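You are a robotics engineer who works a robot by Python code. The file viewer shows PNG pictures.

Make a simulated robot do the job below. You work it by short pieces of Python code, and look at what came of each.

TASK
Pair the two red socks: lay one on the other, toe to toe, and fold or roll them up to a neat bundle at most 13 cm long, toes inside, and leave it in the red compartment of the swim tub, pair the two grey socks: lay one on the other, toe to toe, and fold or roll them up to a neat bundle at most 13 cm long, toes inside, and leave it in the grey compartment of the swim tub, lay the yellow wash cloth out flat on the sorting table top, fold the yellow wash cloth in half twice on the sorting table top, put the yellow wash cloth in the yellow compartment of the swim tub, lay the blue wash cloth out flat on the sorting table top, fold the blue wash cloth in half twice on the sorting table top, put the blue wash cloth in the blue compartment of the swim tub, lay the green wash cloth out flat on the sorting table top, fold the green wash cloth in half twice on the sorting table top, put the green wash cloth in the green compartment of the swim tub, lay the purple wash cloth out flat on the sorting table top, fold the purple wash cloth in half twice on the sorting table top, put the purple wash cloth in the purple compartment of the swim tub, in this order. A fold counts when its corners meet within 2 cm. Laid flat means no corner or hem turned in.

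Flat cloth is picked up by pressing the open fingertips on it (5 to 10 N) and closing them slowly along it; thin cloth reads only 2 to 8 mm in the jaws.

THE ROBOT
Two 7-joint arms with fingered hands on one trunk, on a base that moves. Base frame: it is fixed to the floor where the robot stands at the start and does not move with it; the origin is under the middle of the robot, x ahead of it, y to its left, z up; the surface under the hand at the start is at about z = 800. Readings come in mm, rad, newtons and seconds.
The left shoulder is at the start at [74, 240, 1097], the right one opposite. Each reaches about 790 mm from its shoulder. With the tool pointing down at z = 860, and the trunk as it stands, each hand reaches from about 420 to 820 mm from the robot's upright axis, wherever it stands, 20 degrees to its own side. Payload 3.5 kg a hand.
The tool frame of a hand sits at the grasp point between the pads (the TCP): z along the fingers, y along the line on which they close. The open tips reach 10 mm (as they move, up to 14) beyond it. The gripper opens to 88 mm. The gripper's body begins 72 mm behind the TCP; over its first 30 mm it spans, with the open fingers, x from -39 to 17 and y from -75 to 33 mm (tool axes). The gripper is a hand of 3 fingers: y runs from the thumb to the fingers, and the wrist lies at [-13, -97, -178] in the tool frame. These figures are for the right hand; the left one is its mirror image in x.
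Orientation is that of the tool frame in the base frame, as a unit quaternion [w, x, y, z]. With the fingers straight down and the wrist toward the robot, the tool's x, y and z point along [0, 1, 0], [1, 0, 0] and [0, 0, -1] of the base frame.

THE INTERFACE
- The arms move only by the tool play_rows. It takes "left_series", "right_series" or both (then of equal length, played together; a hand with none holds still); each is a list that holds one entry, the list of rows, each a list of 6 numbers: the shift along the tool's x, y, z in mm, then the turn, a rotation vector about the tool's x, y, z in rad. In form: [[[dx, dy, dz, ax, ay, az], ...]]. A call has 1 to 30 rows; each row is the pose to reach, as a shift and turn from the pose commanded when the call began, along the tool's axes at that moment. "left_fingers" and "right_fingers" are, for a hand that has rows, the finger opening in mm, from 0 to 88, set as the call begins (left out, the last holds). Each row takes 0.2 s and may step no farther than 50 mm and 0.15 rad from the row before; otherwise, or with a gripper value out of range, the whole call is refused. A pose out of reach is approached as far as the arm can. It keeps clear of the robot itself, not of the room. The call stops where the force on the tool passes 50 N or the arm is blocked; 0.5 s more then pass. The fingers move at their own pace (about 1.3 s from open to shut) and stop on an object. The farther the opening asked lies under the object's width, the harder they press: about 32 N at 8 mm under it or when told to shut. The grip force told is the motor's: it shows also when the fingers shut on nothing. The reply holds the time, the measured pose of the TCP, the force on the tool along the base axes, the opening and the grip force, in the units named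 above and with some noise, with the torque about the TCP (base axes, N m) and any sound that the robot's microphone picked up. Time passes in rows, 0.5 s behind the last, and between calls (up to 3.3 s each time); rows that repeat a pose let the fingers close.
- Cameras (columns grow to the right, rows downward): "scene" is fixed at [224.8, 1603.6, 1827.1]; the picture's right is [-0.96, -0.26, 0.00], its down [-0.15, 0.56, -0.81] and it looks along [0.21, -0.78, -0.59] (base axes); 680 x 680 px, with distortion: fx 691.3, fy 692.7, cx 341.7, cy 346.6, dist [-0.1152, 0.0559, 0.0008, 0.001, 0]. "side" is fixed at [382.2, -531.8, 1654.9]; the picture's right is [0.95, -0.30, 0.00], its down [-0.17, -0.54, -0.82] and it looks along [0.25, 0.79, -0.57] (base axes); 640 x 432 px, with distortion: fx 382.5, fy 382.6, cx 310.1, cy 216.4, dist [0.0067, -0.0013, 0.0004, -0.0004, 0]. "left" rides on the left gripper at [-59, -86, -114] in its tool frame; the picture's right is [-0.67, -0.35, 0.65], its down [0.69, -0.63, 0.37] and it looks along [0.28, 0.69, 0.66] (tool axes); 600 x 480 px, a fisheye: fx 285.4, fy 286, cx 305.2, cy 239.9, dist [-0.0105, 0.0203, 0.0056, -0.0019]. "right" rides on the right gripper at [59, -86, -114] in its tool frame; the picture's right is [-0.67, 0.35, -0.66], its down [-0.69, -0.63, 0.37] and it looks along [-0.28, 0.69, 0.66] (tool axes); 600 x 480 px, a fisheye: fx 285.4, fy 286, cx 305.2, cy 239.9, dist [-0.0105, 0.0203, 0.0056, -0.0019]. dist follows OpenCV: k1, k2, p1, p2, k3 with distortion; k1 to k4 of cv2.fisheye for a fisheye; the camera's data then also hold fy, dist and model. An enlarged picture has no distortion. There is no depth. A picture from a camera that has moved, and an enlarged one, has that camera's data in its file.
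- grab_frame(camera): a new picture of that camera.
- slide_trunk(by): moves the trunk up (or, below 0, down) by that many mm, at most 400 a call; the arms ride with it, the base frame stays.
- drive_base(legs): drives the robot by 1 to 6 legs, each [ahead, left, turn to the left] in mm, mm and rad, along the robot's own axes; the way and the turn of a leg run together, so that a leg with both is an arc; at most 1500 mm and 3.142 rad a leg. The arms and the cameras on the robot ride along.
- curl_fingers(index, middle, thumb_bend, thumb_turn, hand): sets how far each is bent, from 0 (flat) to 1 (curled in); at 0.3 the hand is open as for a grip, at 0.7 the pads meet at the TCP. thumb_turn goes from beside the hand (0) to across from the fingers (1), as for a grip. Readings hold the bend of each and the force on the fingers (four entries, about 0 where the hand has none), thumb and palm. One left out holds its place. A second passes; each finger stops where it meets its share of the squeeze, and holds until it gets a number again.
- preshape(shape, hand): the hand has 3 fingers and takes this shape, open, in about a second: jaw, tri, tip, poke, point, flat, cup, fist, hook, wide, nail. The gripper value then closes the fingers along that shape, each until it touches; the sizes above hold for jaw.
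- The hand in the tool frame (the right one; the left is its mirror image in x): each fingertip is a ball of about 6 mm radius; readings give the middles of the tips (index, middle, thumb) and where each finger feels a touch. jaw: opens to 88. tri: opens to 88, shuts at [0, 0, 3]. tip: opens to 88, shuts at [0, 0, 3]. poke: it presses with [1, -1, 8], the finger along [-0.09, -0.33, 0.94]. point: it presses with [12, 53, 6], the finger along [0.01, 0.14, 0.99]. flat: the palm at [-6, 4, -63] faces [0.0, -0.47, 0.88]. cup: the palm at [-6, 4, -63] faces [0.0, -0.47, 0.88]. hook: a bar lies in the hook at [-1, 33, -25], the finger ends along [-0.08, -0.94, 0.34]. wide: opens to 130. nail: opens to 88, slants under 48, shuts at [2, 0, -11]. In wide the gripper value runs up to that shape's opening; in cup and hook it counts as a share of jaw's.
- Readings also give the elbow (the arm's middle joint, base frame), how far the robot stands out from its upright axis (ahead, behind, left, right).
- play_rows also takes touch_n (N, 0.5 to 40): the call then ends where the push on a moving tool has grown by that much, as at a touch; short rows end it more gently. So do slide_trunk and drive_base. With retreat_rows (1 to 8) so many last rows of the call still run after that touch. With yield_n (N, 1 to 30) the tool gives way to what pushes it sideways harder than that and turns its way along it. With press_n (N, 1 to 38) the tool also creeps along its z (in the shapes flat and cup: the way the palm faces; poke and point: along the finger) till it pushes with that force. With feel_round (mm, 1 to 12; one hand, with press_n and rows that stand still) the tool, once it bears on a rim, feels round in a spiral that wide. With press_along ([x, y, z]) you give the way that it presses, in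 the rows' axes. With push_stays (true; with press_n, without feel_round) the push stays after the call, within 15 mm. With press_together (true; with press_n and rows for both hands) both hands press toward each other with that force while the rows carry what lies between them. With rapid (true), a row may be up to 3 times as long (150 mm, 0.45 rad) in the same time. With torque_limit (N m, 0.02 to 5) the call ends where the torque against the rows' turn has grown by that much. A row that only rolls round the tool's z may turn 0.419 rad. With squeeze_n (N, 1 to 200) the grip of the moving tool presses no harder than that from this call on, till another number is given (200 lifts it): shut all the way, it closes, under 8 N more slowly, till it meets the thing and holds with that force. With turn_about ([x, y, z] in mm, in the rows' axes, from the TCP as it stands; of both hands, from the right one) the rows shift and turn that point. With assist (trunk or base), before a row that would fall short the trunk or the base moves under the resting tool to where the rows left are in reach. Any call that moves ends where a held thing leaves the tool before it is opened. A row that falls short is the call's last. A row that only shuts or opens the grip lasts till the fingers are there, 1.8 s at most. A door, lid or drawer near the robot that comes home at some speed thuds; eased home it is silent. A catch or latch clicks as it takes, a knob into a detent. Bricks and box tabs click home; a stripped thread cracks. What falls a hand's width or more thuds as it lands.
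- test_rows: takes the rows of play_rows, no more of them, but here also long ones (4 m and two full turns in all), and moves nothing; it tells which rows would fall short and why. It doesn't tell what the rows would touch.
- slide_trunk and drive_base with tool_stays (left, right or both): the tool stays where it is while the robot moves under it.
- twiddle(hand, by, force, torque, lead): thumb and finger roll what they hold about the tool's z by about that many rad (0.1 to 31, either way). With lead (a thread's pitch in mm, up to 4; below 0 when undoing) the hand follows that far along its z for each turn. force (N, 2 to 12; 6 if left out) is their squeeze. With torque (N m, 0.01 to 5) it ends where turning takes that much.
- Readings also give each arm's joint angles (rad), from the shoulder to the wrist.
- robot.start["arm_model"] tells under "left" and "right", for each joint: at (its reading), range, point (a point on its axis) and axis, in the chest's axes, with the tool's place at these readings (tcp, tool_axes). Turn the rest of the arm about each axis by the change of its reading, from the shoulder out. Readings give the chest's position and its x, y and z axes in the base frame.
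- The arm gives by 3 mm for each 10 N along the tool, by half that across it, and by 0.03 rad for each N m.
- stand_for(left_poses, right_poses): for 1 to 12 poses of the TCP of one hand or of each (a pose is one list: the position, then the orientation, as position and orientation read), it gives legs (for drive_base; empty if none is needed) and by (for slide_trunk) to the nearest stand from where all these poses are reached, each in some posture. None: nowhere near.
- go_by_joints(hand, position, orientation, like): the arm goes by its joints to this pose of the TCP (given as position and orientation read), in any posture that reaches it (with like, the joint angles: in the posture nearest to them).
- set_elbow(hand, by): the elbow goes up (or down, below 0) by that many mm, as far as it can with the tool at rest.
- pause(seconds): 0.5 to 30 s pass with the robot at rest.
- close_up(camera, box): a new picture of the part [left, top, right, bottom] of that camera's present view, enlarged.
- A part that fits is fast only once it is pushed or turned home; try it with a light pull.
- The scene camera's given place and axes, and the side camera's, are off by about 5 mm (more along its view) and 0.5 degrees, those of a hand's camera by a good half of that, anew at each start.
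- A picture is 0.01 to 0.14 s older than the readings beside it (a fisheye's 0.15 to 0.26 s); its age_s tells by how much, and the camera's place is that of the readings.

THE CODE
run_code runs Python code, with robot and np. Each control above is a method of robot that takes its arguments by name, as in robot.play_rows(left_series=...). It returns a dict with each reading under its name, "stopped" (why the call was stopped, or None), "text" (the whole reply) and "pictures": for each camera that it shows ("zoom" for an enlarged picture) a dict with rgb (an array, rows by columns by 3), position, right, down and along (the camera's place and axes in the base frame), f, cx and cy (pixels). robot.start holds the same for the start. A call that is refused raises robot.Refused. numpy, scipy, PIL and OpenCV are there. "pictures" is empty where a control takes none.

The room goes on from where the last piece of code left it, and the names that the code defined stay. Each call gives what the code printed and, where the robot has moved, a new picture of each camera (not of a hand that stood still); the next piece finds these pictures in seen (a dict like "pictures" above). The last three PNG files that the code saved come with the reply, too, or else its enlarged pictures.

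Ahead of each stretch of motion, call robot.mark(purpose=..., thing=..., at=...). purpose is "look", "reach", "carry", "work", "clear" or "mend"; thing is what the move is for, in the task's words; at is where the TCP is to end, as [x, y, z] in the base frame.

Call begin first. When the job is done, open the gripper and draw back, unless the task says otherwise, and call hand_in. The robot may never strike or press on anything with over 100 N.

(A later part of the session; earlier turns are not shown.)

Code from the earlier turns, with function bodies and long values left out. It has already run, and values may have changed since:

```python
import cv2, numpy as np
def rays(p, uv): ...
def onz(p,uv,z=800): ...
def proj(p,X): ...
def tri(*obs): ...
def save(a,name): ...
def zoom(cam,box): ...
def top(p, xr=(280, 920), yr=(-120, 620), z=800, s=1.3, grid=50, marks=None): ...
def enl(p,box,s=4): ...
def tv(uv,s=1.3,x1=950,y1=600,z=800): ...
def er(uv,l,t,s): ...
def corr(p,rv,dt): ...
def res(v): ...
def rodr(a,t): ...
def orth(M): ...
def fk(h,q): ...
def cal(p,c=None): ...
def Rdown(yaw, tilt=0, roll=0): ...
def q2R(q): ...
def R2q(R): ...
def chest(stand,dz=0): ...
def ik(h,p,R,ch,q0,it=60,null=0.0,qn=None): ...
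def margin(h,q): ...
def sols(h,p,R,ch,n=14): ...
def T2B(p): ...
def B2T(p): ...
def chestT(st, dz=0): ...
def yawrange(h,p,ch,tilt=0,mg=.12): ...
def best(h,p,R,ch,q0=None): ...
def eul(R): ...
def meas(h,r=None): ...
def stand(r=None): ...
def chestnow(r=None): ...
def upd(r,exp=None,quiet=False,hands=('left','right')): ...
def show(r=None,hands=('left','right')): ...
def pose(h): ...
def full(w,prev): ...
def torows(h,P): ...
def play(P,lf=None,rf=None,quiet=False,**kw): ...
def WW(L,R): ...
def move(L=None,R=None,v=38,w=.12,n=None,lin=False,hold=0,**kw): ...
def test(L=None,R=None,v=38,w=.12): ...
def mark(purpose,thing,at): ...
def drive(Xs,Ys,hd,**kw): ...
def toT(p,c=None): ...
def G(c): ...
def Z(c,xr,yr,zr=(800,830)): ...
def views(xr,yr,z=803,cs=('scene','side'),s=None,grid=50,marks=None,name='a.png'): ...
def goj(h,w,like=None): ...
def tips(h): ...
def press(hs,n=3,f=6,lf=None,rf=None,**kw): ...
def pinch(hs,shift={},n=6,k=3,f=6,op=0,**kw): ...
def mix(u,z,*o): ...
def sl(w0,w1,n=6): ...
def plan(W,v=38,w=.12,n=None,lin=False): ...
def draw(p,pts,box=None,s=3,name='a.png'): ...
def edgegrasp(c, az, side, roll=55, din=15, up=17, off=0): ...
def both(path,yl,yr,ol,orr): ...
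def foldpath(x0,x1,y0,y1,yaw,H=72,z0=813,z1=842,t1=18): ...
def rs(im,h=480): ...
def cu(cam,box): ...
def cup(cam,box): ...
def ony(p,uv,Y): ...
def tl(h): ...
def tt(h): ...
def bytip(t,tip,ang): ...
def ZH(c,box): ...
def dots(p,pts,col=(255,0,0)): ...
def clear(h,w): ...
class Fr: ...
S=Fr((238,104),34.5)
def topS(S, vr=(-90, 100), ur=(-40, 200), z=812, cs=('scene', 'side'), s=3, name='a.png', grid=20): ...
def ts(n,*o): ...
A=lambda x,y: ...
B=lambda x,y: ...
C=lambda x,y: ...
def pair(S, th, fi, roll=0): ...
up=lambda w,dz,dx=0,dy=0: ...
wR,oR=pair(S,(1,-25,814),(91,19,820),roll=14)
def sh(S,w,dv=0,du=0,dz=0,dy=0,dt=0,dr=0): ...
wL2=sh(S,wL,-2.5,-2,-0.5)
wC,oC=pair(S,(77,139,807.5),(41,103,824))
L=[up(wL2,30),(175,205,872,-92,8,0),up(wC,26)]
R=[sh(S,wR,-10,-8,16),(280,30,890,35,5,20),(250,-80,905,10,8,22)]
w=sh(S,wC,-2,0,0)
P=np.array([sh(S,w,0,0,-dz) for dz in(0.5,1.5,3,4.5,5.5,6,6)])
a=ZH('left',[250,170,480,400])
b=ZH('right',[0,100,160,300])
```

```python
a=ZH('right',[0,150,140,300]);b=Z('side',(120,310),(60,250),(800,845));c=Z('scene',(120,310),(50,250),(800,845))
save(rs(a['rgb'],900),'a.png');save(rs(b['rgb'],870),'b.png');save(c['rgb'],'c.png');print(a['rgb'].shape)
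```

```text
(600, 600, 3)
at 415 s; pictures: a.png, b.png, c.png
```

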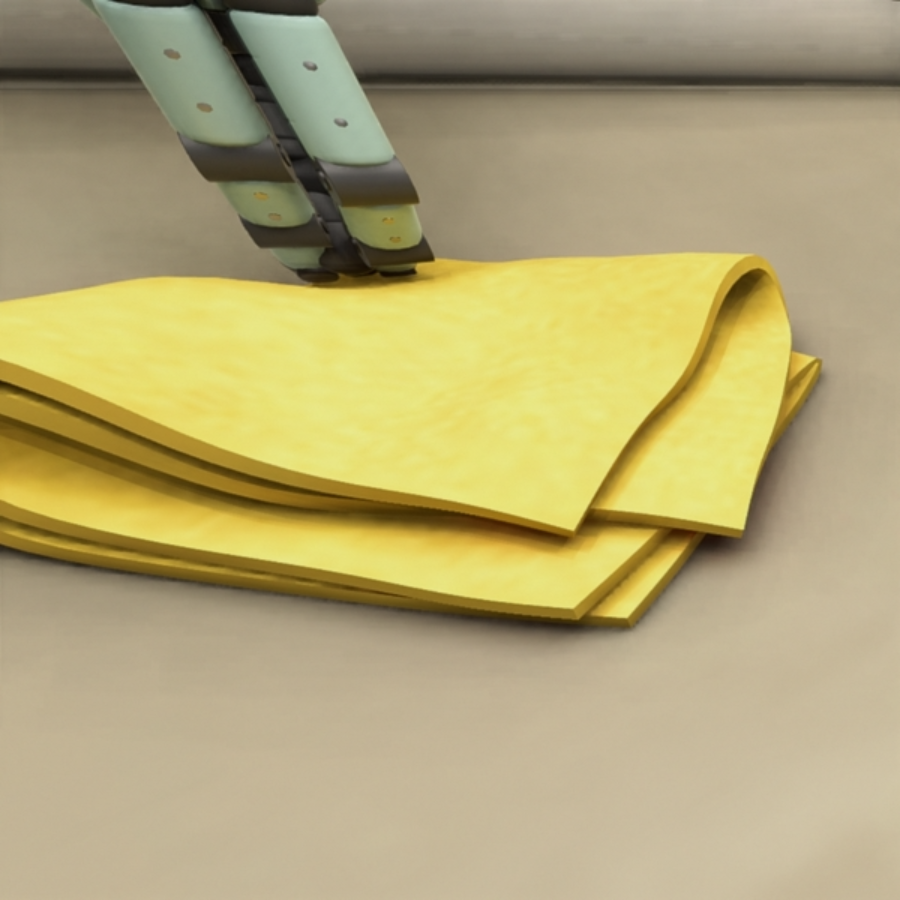

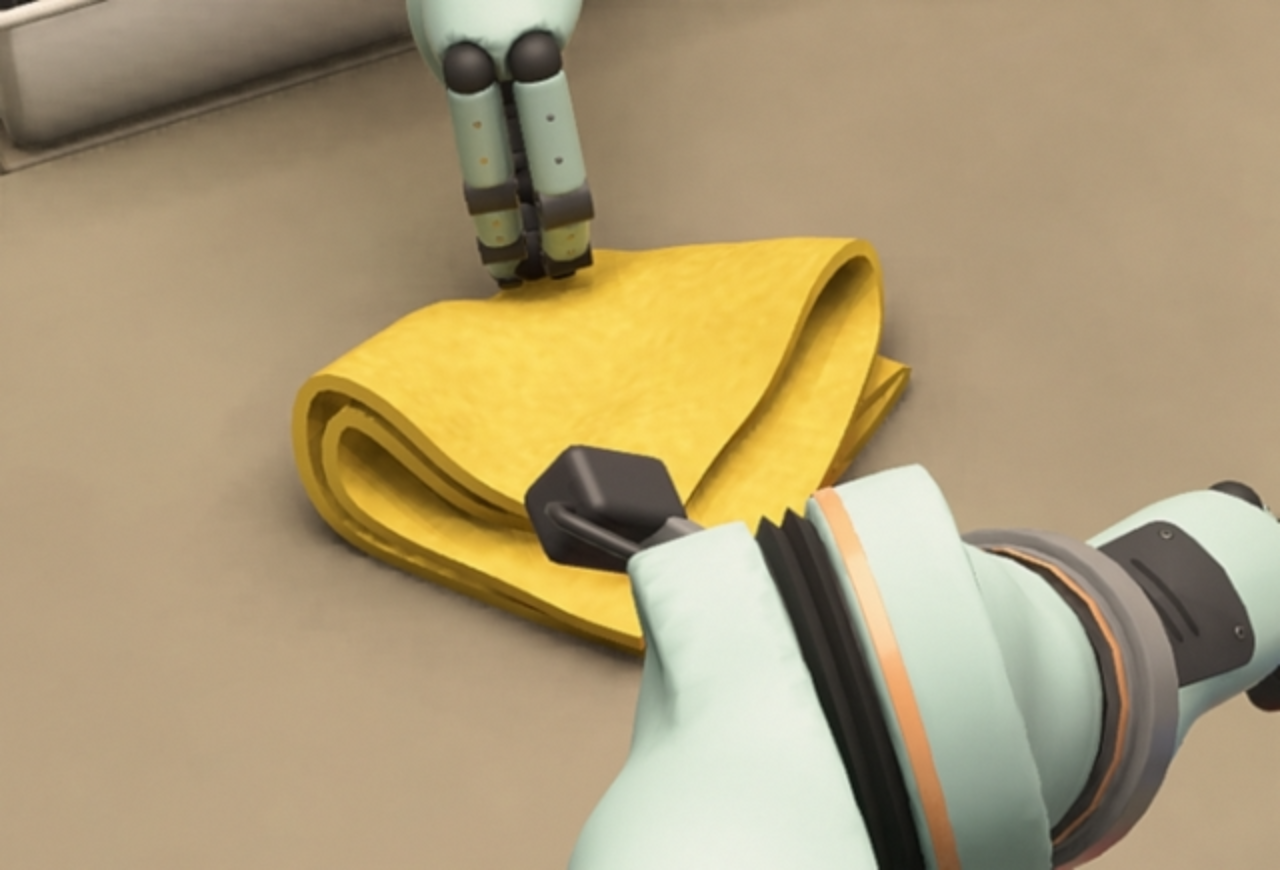

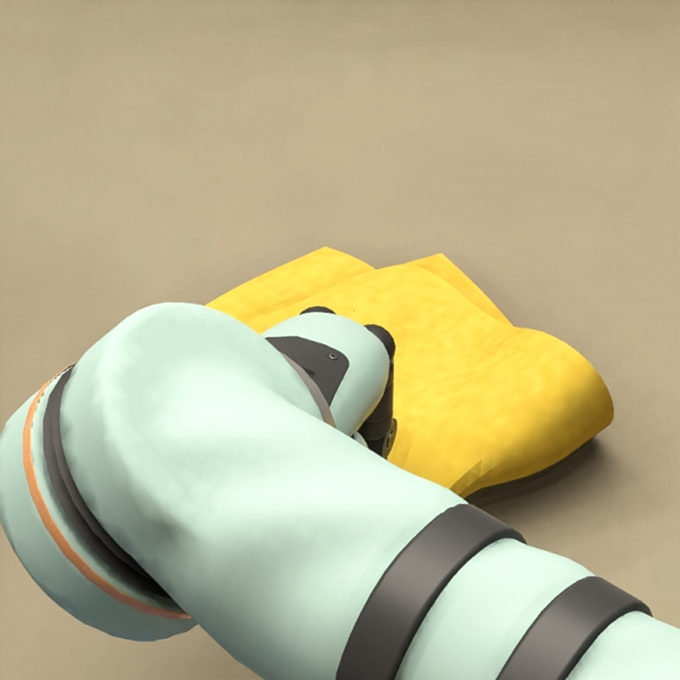

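```python
def onv(p,uv,S,v):
    d=rays(p,np.array(uv,float))[0];o=np.array(p['position']);n=np.r_[S.v,0];t=(v-(o[:2]-S.o)@S.v)/(d@n);X=o+t*d;return np.r_[S.inv(X),X[2]]
for uv,v in(((327,440),-42),((350,425),-40),((390,450),-38),((440,490),-34),((345,500),-46),((400,543),-48),((480,577),-49)):print(uv,onv(b,np.array(uv)/2,S,v))
# A: thumb probe, roll -50 ; B: finger probe, roll +50
t44=np.array([0,-28,2.]);
def ang(S,y,t,r): return (S.hd+y,t,r)
def tipS(S,t,v,u,z,y,tl,r): return bytip(t,S.w(v,u,z)[:3],ang(S,y,tl,r))
A_=[(215,-10,905,50,10,0),(185,70,880,100,14,-30)]+[tipS(S,t44,-62,98,824,90,18,-48),tipS(S,t44,-25,95,822,90,18,-48),tipS(S,t44,-8,45,850,90,25,-40),S.w(-5,120,915,90,0,-15),S.w(-10,200,875,90,-25,0)]
test(R=A_[:5])
i44=np.array([5,28,3.])
B_=[(200,0,905,-20,0,38)]+[tipS(S,i44,-62,98,824,-90,-18,50),tipS(S,i44,-25,95,822,-90,-18,50),tipS(S,i44,-8,45,850,-90,-25,45)]
test(R=B_)
```

```text
(327, 440) [-42.  113.9 830.4]
(350, 425) [-40.  107.1 836.9]
(390, 450) [-38.   96.7 831. ]
(440, 490) [-34.   85.4 818.5]
(345, 500) [-46.  107.3 815.4]
(400, 543) [-48.   89.  810.1]
(480, 577) [-49.   63.  810.7]
24 rows: every row is in reach
right fingertips at the last pose, as now bent (base frame): [[453.0, 399.0, 870.0], [464.0, 403.0, 878.0], [498.0, 357.0, 847.0]]
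17 rows: every row is in reach
right fingertips at the last pose, as now bent (base frame): [[497.0, 358.0, 847.0], [487.0, 354.0, 838.0], [452.0, 398.0, 872.0]]
at 415 s; pictures: scene, side
```

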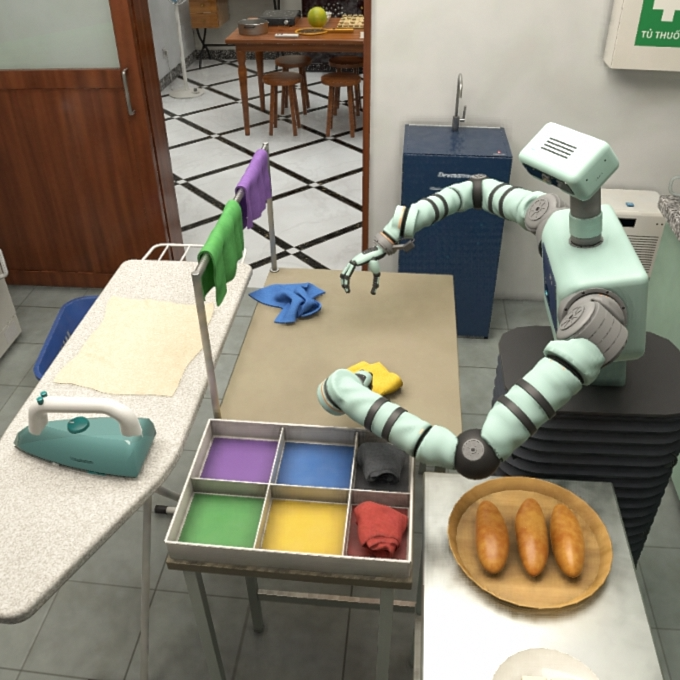

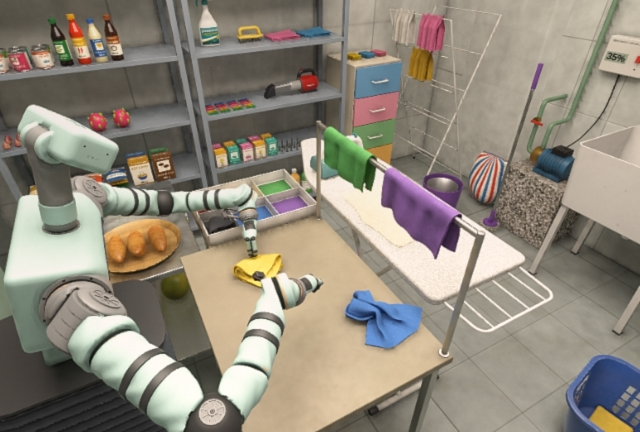

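```python
A_=[(215,-10,905,50,8,0),(180,75,880,100,8,-28),tipS(S,t44,-66,101,828,90,8,-46)]
print(clear('right',A_[-1]))
mark('mend','yellow wash cloth',A_[-1][:3])
move(R=A_,rf=44,v=34,w=.13)
t=tips('right');print([np.r_[S.inv(x),x[2]] for x in t],tt('right'))
a=ZH('right',[150,200,380,430]);save(dots(a,[t[2],S.w(-42,101,823)[:3],S.w(-28,99,823)[:3]]),'a.png')
```

```text
('body low', array([102.2,  70.2, 860.3]), 'wrist', array([ 76.4,   9.9, 951.5]), 'cam', array([ 59.4,  27.7, 857.7]))
t 420.4 stopped: None
  R [112.  170.1 831.6] [124.3   7.9 -45.9] F [-0.3  0.7 -0.1] open 43.7 grip 0.1 q [ 0.9  0.7 -1.1  2.1  1.3 -0.7 -0.9]
  > right joints allow a turn about the tool's z of: [1.396, -4.014]
[array([-66.6, 154.1, 829.2]), array([-57.9, 153.4, 840. ]), array([-65.7,  97. , 826.6])] [[  4.7  27.7   4.1]
 [ -9.1  28.5   2.9]
 [  0.2 -29.2   1.2]]
at 420 s; pictures: scene, right, side, a.png
```

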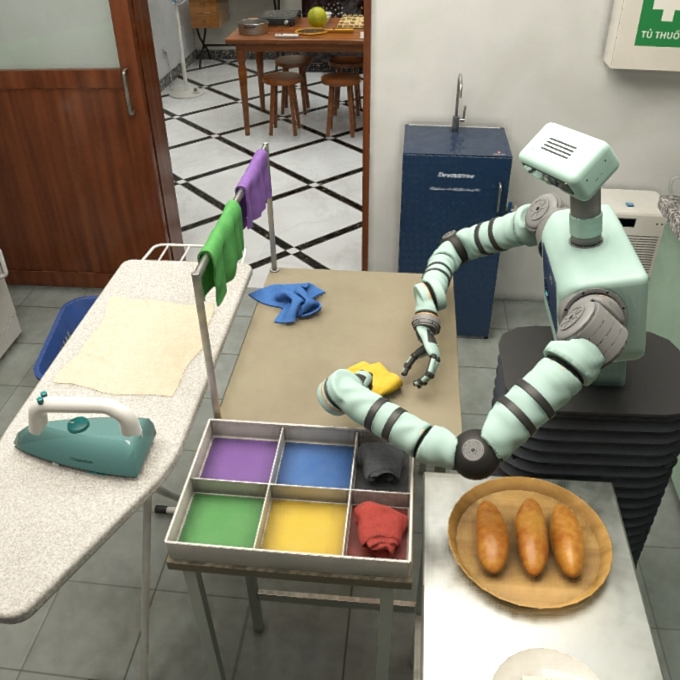

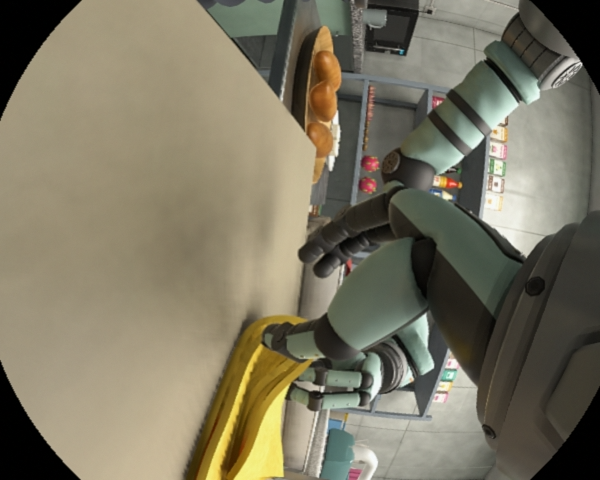

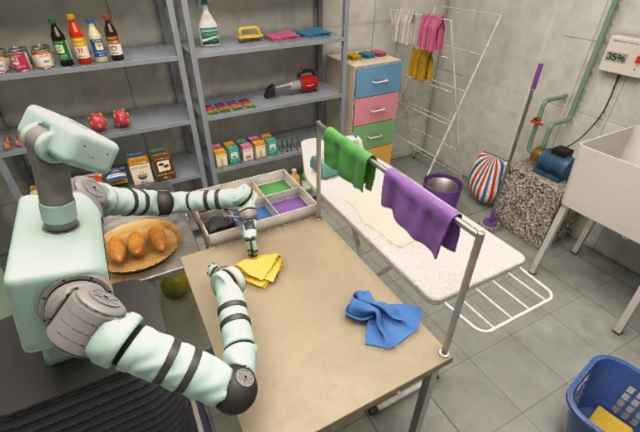

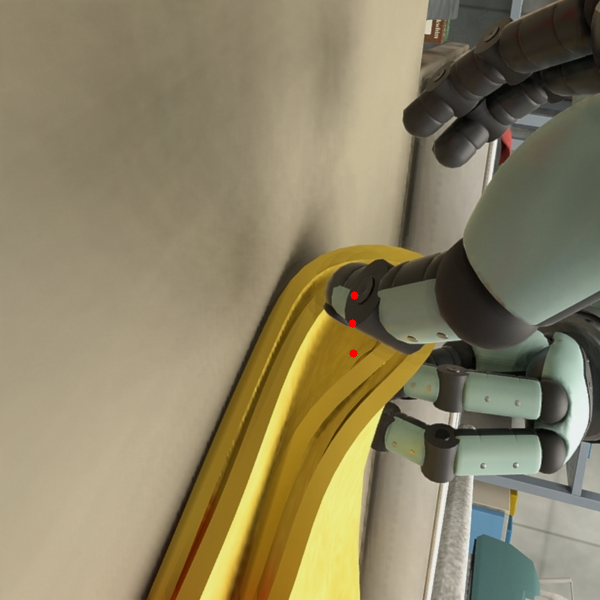

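```python
R=[tipS(S,t44,*x) for x in[(-45,103,822,90,8,-46),(-26,101,821,90,9,-46),(-16,90,829,90,17,-44),(-4,62,846,90,28,-41),(2,48,858,90,32,-40)]]
move(R=R,v=10,w=.07)
t=tips('right');print([np.r_[S.inv(x),x[2]] for x in t])
b=Z('side',(120,310),(40,250),(800,880));c=Z('scene',(120,310),(50,250),(800,880))
save(np.concatenate([rs(b['rgb'],680),c['rgb']],1),'a.png')
```

```text
t 423.5 stopped: None
  R [195.6 162.5 874.6] [124.8  31.8 -40.2] F [ 0.5 -0.6  0.1] open 43.7 grip 0.1 q [ 0.9  0.6 -0.8  1.6  2.3 -0.9 -1.5]
  > right joints allow a turn about the tool's z of: [5.411, -6.109]
[array([ -2.8,  99. , 883.9]), array([  7. ,  94.6, 892.7]), array([ -1. ,  48. , 858.3])]
at 424 s; pictures: scene, right, side, a.png
```

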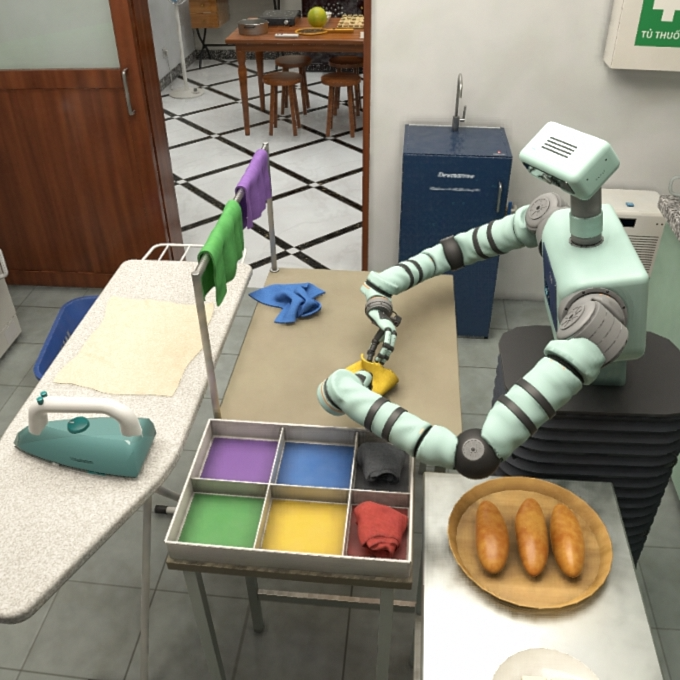

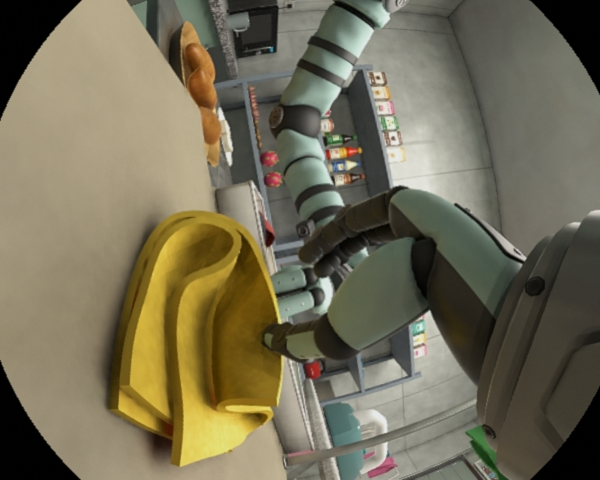

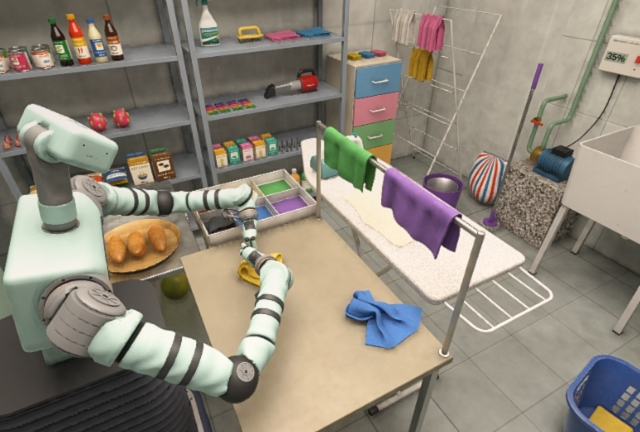

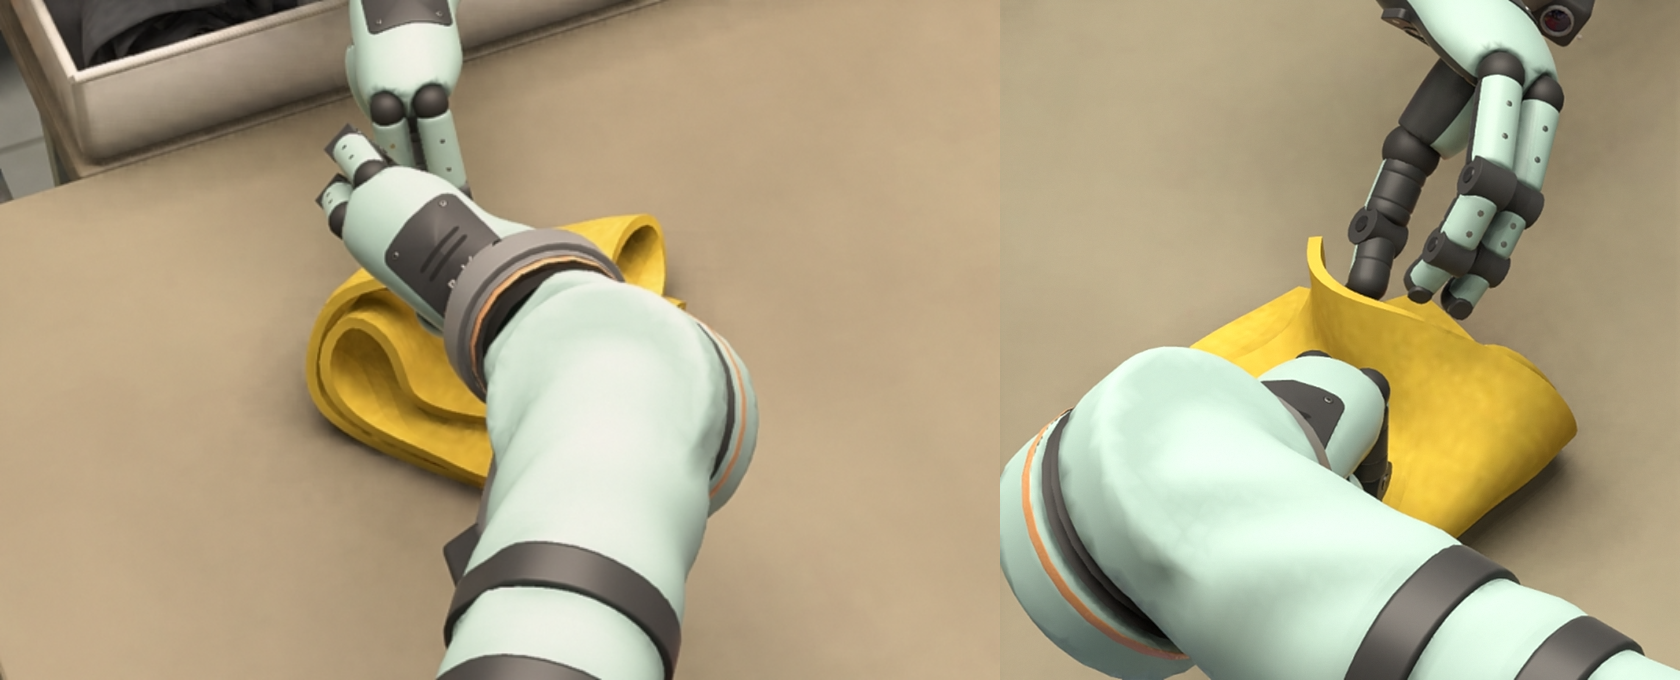

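```python
a=ZH('right',[170,220,380,450]);d=ZH('left',[230,130,400,300])
t=tips('right');save(np.concatenate([dots(a,[t[2],meas('right')[0]]),d['rgb']],1),'a.png')
print(a['rgb'].shape)
```

```text
(600, 600, 3)
at 424 s; pictures: a.png
```

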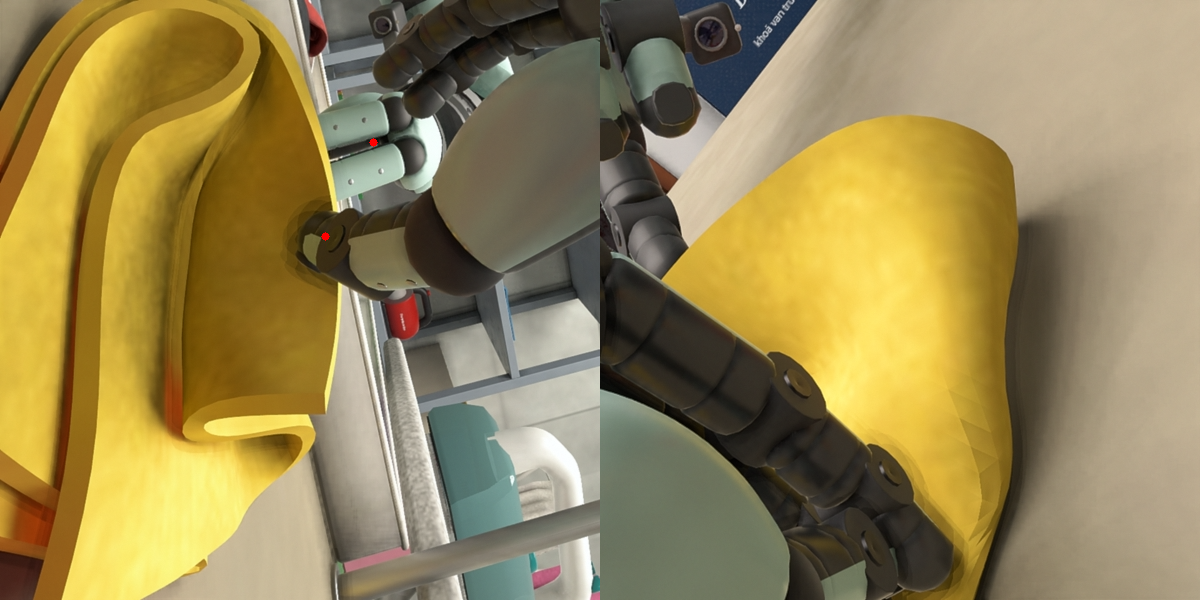

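```python
t26=np.array([0.1,-19.5,2.])
mark('mend','yellow wash cloth',S.w(8,40,850)[:3])
tq=lambda u:t44*(1-u)+t26*u
R=[tipS(S,tq(.3),0,47,857,70,32,-28),tipS(S,tq(.8),0,45,856,42,28,-8),tipS(S,t26,0,43,854,16,18,10),tipS(S,t26,-1,40,851,4,6,18)]
pl=pose('left')
L=[up(pl,22,2,10),(215,290,890,-80,16,-5),(215,350,940,-55,12,-15),(215,380,955,-35,10,-25)]
test(L=L,R=R,w=.13)
move(L=L,R=R,rf=26,lf=26,w=.13)
t=tips('right');print([np.r_[S.inv(x),x[2]] for x in t])
a=ZH('right',[170,200,400,430]);c=Z('scene',(150,300),(70,250),(800,880))
save(np.concatenate([rs(a['rgb'],680),c['rgb']],1),'a.png')
```

```text
14 rows: every row is in reach
left fingertips at the last pose, as now bent (base frame): [[459.0, 601.0, 956.0], [467.0, 613.0, 950.0], [466.0, 605.0, 956.0]]
right fingertips at the last pose, as now bent (base frame): [[531.0, 402.0, 856.0], [541.0, 393.0, 853.0], [497.0, 356.0, 850.0]]
t 427.8 stopped: None
  L [216.1 383.7 954.2] [-35.2   9.6 -25.2] F [0.4 1.  0.6] open 25.0 grip 0.0 q [ 0.7  1.3 -0.3  1.8  2.3 -1.2  0.2]
  R [230.3 147.7 855.6] [38.5  6.  18.1] F [-0.6 -0.1 -1. ] open 26.4 grip 0.0 q [ 1.2  0.7 -1.1  1.8  1.3 -1.   1. ]
  > left joints allow a turn about the tool's z of: [1.047, -2.094] | right joints allow a turn about the tool's z of: [1.571, -2.094]
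[array([ 36. ,  47.7, 855.8]), array([ 38.5,  33.7, 850.6]), array([ -0. ,  39.5, 852.2])]
at 428 s; pictures: scene, right, left, side, a.png
```

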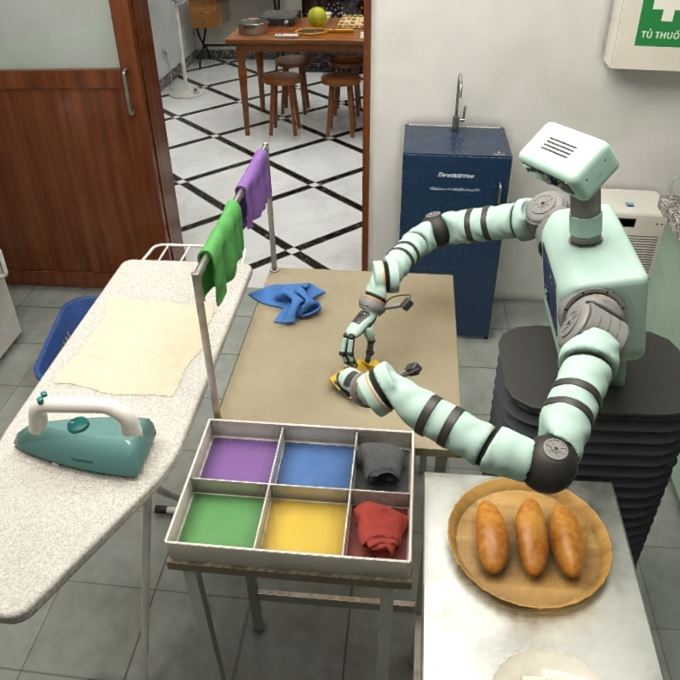

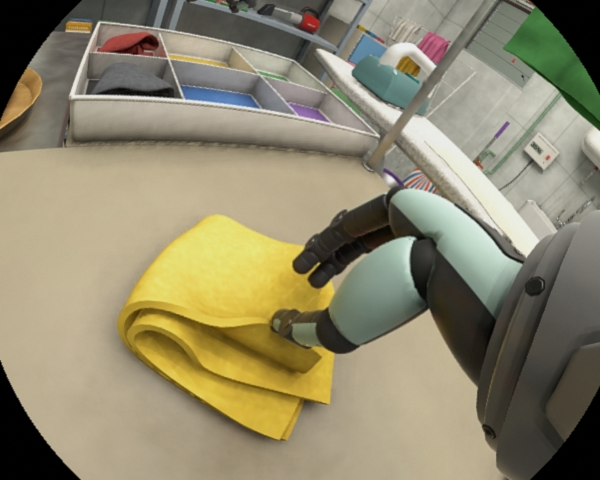

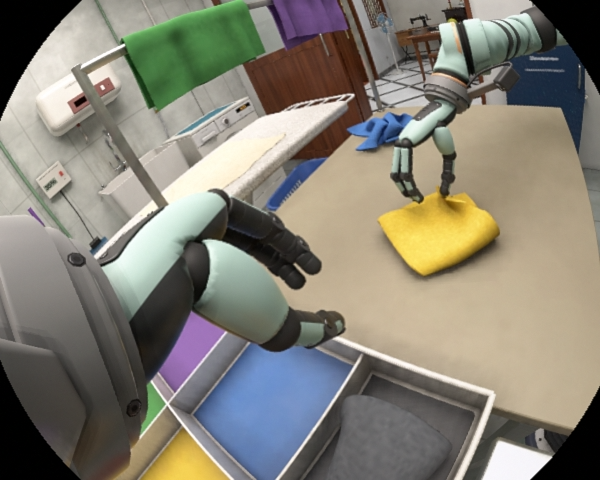

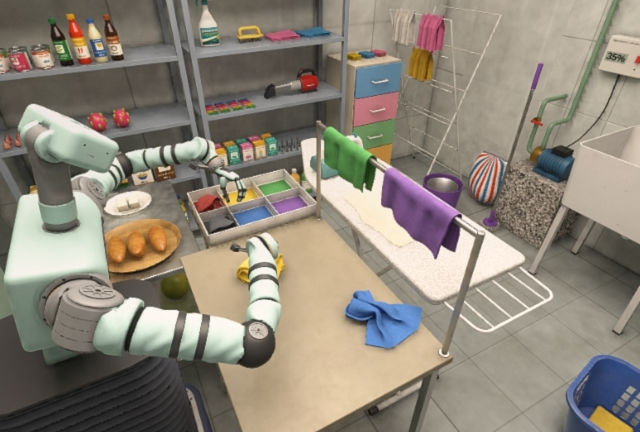

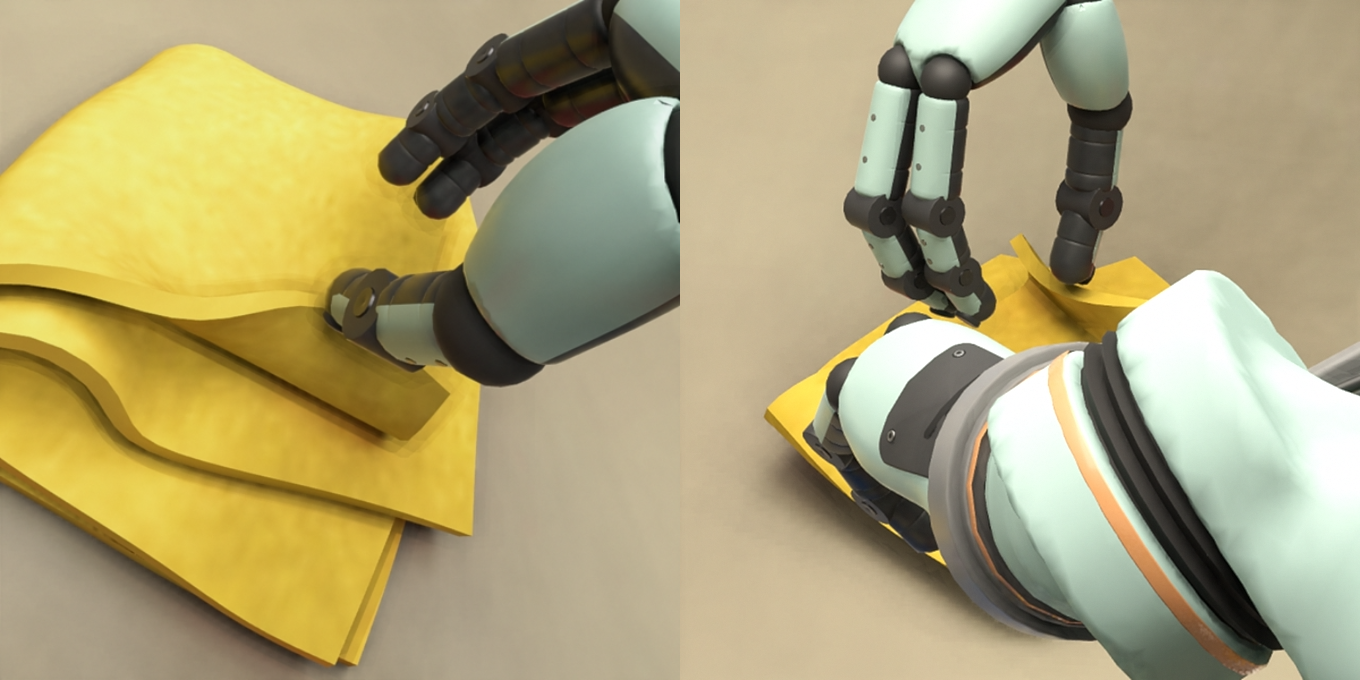

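```python
import inspect
show()
a=G('scene');b=G('side');c=G('right')
save(a['rgb'],'a.png');save(b['rgb'],'b.png');save(c['rgb'],'c.png')
```

```text
t 427.8 stopped: None
  L [216.1 383.7 954.2] [-35.2   9.6 -25.2] F [0.4 1.  0.6] open 25.0 grip 0.0 q [ 0.7  1.3 -0.3  1.8  2.3 -1.2  0.2]
  R [230.3 147.7 855.6] [38.5  6.  18.1] F [-0.6 -0.1 -1. ] open 26.4 grip 0.0 q [ 1.2  0.7 -1.1  1.8  1.3 -1.   1. ]
  > left joints allow a turn about the tool's z of: [1.047, -2.094] | right joints allow a turn about the tool's z of: [1.571, -2.094]
at 428 s; pictures: a.png, b.png, c.png
```

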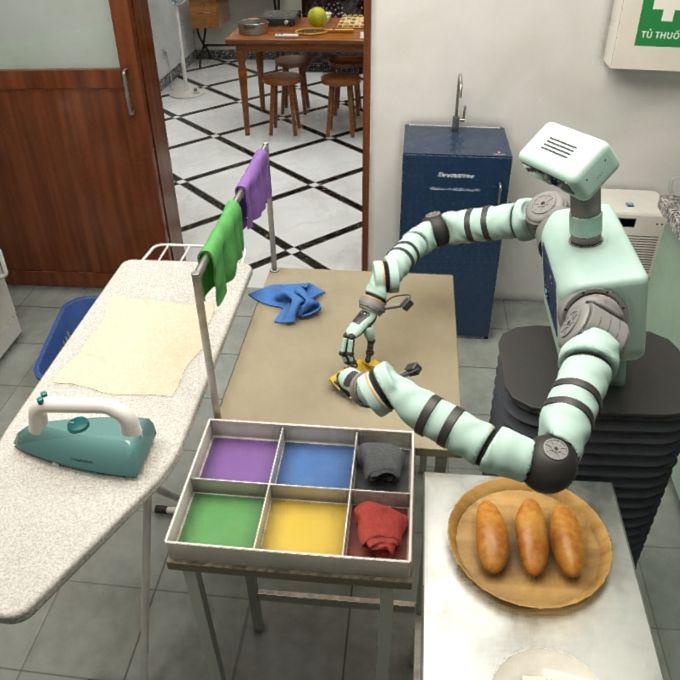

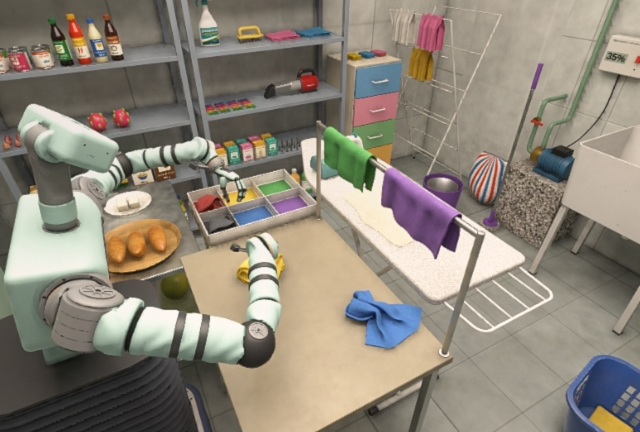

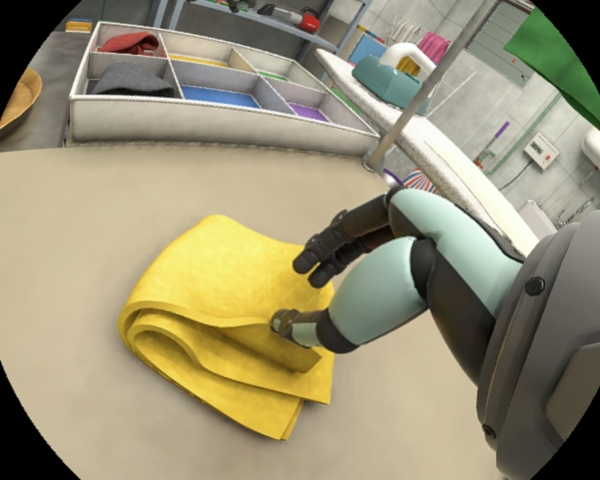

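```python
p=ZH('right',[200,220,380,440]); save(p['rgb'],'a.png')
l=G('left'); save(l['rgb'],'b.png')
s=Z('scene',(170,300),(80,260),(800,880)); save(s['rgb'],'c.png')
```

```text
at 428 s; pictures: a.png, b.png, c.png
```

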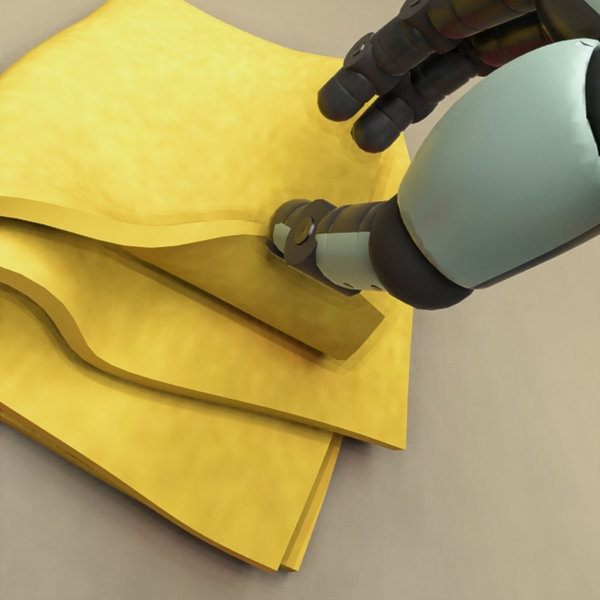

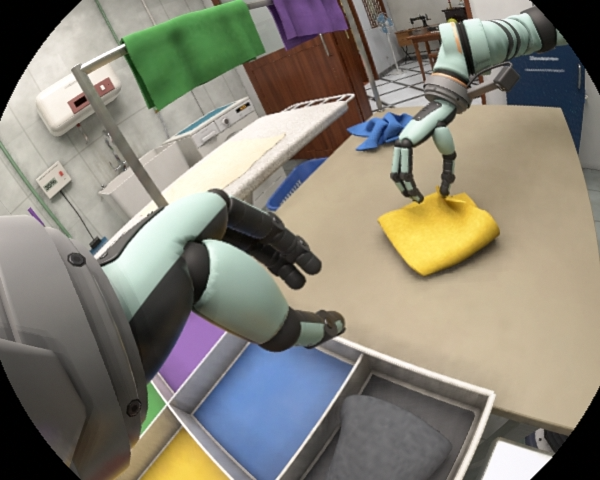

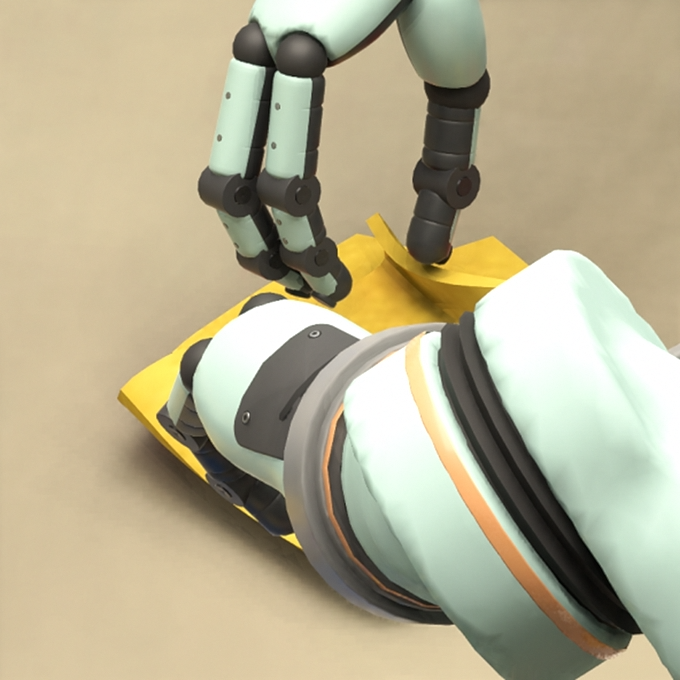

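```python
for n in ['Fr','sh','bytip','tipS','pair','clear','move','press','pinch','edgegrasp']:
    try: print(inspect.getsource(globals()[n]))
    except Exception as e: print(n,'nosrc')
X,e=tri((p,(385,316)),(s,(378,214)));print('c4',S.inv(X),X,e)
for t in tips('right'): print(S.inv(t),t[2])
print(proj(p,tips('right')),proj(s,tips('right')))
for uv in [(345,360),(240,232),(130,245),(270,238),(407,448),(278,572)]:
    print(uv,[np.round(onv(p,uv,S,v),1) for v in (0,5,10)],[np.round(S.inv(onz(p,uv,z)),1) for z in (805,815,825)])
l2=ZH('left',[370,150,510,290]);save(l2['rgb'],'a.png')
sd=Z('side',(170,300),(80,260),(800,880)); save(sd['rgb'],'b.png')
```

```text
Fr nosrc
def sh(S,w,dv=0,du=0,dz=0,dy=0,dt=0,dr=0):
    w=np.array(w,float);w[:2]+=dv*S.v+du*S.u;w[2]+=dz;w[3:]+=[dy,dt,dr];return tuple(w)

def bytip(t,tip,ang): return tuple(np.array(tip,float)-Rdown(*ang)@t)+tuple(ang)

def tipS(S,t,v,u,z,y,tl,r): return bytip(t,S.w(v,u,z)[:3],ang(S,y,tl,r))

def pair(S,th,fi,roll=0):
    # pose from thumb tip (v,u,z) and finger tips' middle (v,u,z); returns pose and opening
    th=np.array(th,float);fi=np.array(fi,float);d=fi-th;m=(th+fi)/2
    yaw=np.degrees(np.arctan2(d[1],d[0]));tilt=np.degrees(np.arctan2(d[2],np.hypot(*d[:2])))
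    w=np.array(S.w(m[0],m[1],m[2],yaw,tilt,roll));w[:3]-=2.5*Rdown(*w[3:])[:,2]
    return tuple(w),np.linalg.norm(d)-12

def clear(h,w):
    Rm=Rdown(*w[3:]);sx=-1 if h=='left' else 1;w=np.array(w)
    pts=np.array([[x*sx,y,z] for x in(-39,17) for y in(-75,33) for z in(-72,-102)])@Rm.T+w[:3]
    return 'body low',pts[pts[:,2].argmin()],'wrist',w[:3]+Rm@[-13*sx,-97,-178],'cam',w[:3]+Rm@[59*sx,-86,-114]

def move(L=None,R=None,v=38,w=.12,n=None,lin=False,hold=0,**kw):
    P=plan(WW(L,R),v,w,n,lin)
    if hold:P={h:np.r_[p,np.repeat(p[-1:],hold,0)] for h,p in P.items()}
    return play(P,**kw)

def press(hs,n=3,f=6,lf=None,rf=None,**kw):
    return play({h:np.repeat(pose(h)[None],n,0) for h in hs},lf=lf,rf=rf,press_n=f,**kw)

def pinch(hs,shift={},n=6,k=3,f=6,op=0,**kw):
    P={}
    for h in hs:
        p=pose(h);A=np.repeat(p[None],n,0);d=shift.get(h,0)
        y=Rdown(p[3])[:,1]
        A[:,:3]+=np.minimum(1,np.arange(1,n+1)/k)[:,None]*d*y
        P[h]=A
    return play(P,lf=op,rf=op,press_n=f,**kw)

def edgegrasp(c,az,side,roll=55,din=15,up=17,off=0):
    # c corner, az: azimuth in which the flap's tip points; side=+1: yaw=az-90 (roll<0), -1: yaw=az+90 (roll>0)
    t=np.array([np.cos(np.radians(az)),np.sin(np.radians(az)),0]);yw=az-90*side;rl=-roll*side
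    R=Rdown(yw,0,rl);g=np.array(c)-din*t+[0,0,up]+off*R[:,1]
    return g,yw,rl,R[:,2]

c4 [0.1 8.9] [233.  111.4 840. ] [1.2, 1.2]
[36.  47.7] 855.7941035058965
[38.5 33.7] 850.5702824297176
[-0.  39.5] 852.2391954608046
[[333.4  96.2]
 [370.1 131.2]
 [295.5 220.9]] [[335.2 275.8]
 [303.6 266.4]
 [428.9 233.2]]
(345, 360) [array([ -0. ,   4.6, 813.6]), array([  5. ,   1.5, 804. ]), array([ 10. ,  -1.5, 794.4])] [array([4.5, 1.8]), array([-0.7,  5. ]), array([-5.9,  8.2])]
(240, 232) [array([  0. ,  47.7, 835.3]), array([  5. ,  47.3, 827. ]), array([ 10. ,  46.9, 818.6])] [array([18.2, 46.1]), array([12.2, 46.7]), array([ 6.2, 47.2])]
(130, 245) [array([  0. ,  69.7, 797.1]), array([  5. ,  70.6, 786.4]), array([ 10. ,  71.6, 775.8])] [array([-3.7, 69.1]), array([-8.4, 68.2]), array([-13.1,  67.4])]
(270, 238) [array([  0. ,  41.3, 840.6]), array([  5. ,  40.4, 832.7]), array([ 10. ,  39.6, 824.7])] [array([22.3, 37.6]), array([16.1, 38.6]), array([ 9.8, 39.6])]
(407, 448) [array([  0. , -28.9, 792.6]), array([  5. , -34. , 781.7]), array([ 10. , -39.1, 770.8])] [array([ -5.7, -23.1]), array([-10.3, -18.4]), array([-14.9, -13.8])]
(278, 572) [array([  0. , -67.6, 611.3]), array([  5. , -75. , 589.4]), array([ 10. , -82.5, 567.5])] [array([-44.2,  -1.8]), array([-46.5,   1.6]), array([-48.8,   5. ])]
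at 428 s; pictures: a.png, b.png
```

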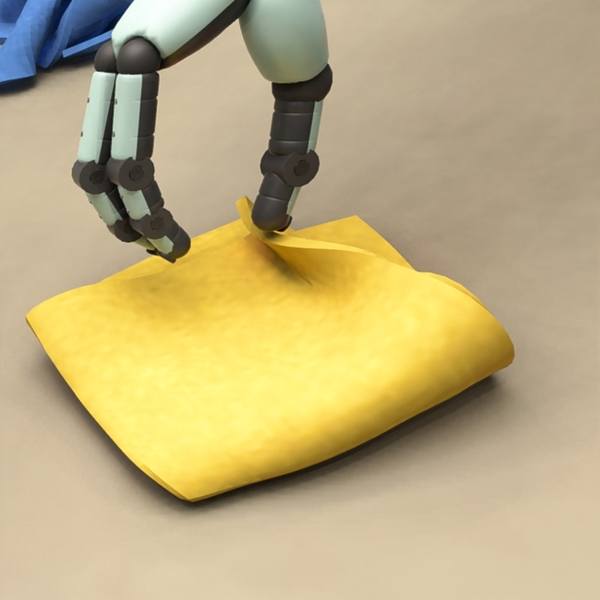

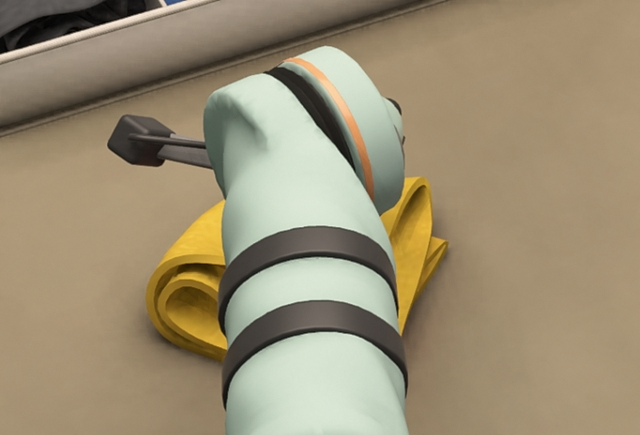

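```python
def curve3d(p1,pts1,p2,pts2):
    pts2=np.array(pts2,float);t=np.linspace(0,len(pts2)-1,200);D=np.c_[np.interp(t,np.arange(len(pts2)),pts2[:,0]),np.interp(t,np.arange(len(pts2)),pts2[:,1])]
    out=[]
    for uv in pts1:
        r=[tri((p1,np.array(uv,float)),(p2,d)) for d in D];i=np.argmin([x[1][0]+1e-3*abs(k-100) for k,x in enumerate(r)]);out.append((r[i][0],r[i][1][0],D[i]))
    return out
X,e=tri((p,(385,316)),(s,(378,214)),(l2,(241,198)));print('c4',S.inv(X),X[2],e)
print('thumb',proj(l2,tips('right')))
Xt,e=tri((p,(295,222)),(s,(428,243)),(l2,(270,213)));print('thumb seen',S.inv(Xt),Xt[2],e)
for X,e,d in curve3d(p,[(270,232),(240,228),(200,230),(130,235),(60,212)],l2,[(241,198),(250,222),(270,237),(300,244),(350,249),(385,259),(410,268)]): print(S.inv(X),X[2].round(1),e,d)
for nm,a_,b_ in [('c3',(407,446),(357,216))]:
    X,e=tri((p,a_),(l2,b_));print(nm,S.inv(X),X[2],e)
print(tt('right'))
```

```text
c4 [0.1 9. ] 839.0005385311653 [1.8, 0.9, 1.2]
thumb [[172.6 236.6]
 [157.2 230.7]
 [266.4 204.7]]
thumb seen [ 0.3 39.9] 849.3703656920435 [1.3, 0.3, 1.4]
[ 1.3 42. ] 840.6 0.1 [266.8 234.6]
[-2.4 48.5] 840.7 0.0 [283.3 240.1]
[-8.8 55.9] 840.9 0.0 [309.8 245. ]
[-19.3  67.2] 842.1 0.1 [354.6 250.3]
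[-25.   80.9] 844.5 0.0 [391.2 261.2]
c3 [-31.1   5.1] 828.8948045766211 [18.8, 18.8]
[[  5.3  18.    3.5]
 [ -9.8  18.9   4.2]
 [  0.  -18.7   1.5]]
at 428 s; pictures: none, as the robot has not moved
```

```python
tth=tt('right')[2].copy();print(tth)
w1=tipS(S,tth,-14,40,852,4,6,18);w2=tipS(S,tth,-36,38,838,4,4,18);w3=tipS(S,tth,-42,36,826,4,10,18)
print(w1,w2,w3)
def tipsat(h,w,t=None):
    t=tt(h) if t is None else t
    return np.array(w[:3])+t@Rdown(*w[3:]).T
for w in (w1,w2,w3): print([np.r_[S.inv(t),t[2]].round(0) for t in tipsat('right',w)])
```

```text
[  0.  -18.7   1.5]
(np.float64(218.53243548112562), np.float64(140.15702577439154), np.float64(855.3734520568875), 38.5, 6, 18) (np.float64(201.61781447710618), np.float64(126.11412993935411), np.float64(840.7275557446472), 38.5, 4, 18) (np.float64(197.50319370292462), np.float64(120.82668068653922), np.float64(830.652132668572), 38.5, 10, 18)
[array([ 22.,  48., 856.]), array([ 24.,  34., 850.]), array([-14.,  40., 852.])]
[array([  0.,  46., 840.]), array([  2.,  32., 835.]), array([-36.,  38., 838.])]
[array([ -6.,  44., 832.]), array([ -4.,  30., 827.]), array([-42.,  36., 826.])]
at 428 s; pictures: none, as the robot has not moved
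```

```python
w1=tipS(S,tth,-14,40,853,4,9,16);w2=tipS(S,tth,-40,38,838,4,14,14)
mark('mend','yellow wash cloth',w2)
move(R=[w1,w2],v=20)
p=ZH('right',[200,150,420,370]); l2=ZH('left',[370,150,510,290])
save(np.concatenate([p['rgb'],l2['rgb']],1),'a.png')
print([np.r_[S.inv(t),t[2]].round(0) for t in tips('right')])
```

```text
t 428.9 stopped: None
  R [196.5 123.3 844.6] [38.6 13.8 13.9] F [-0.4 -0.5  0.4] open 26.4 grip 0.0 q [ 1.1  0.8 -1.   2.   1.  -1.   1.1]
  > right joints allow a turn about the tool's z of: [1.396, -0.349]
[array([ -6.,  47., 847.]), array([ -3.,  32., 843.]), array([-41.,  38., 839.])]
at 429 s; pictures: scene, right, side, a.png
```

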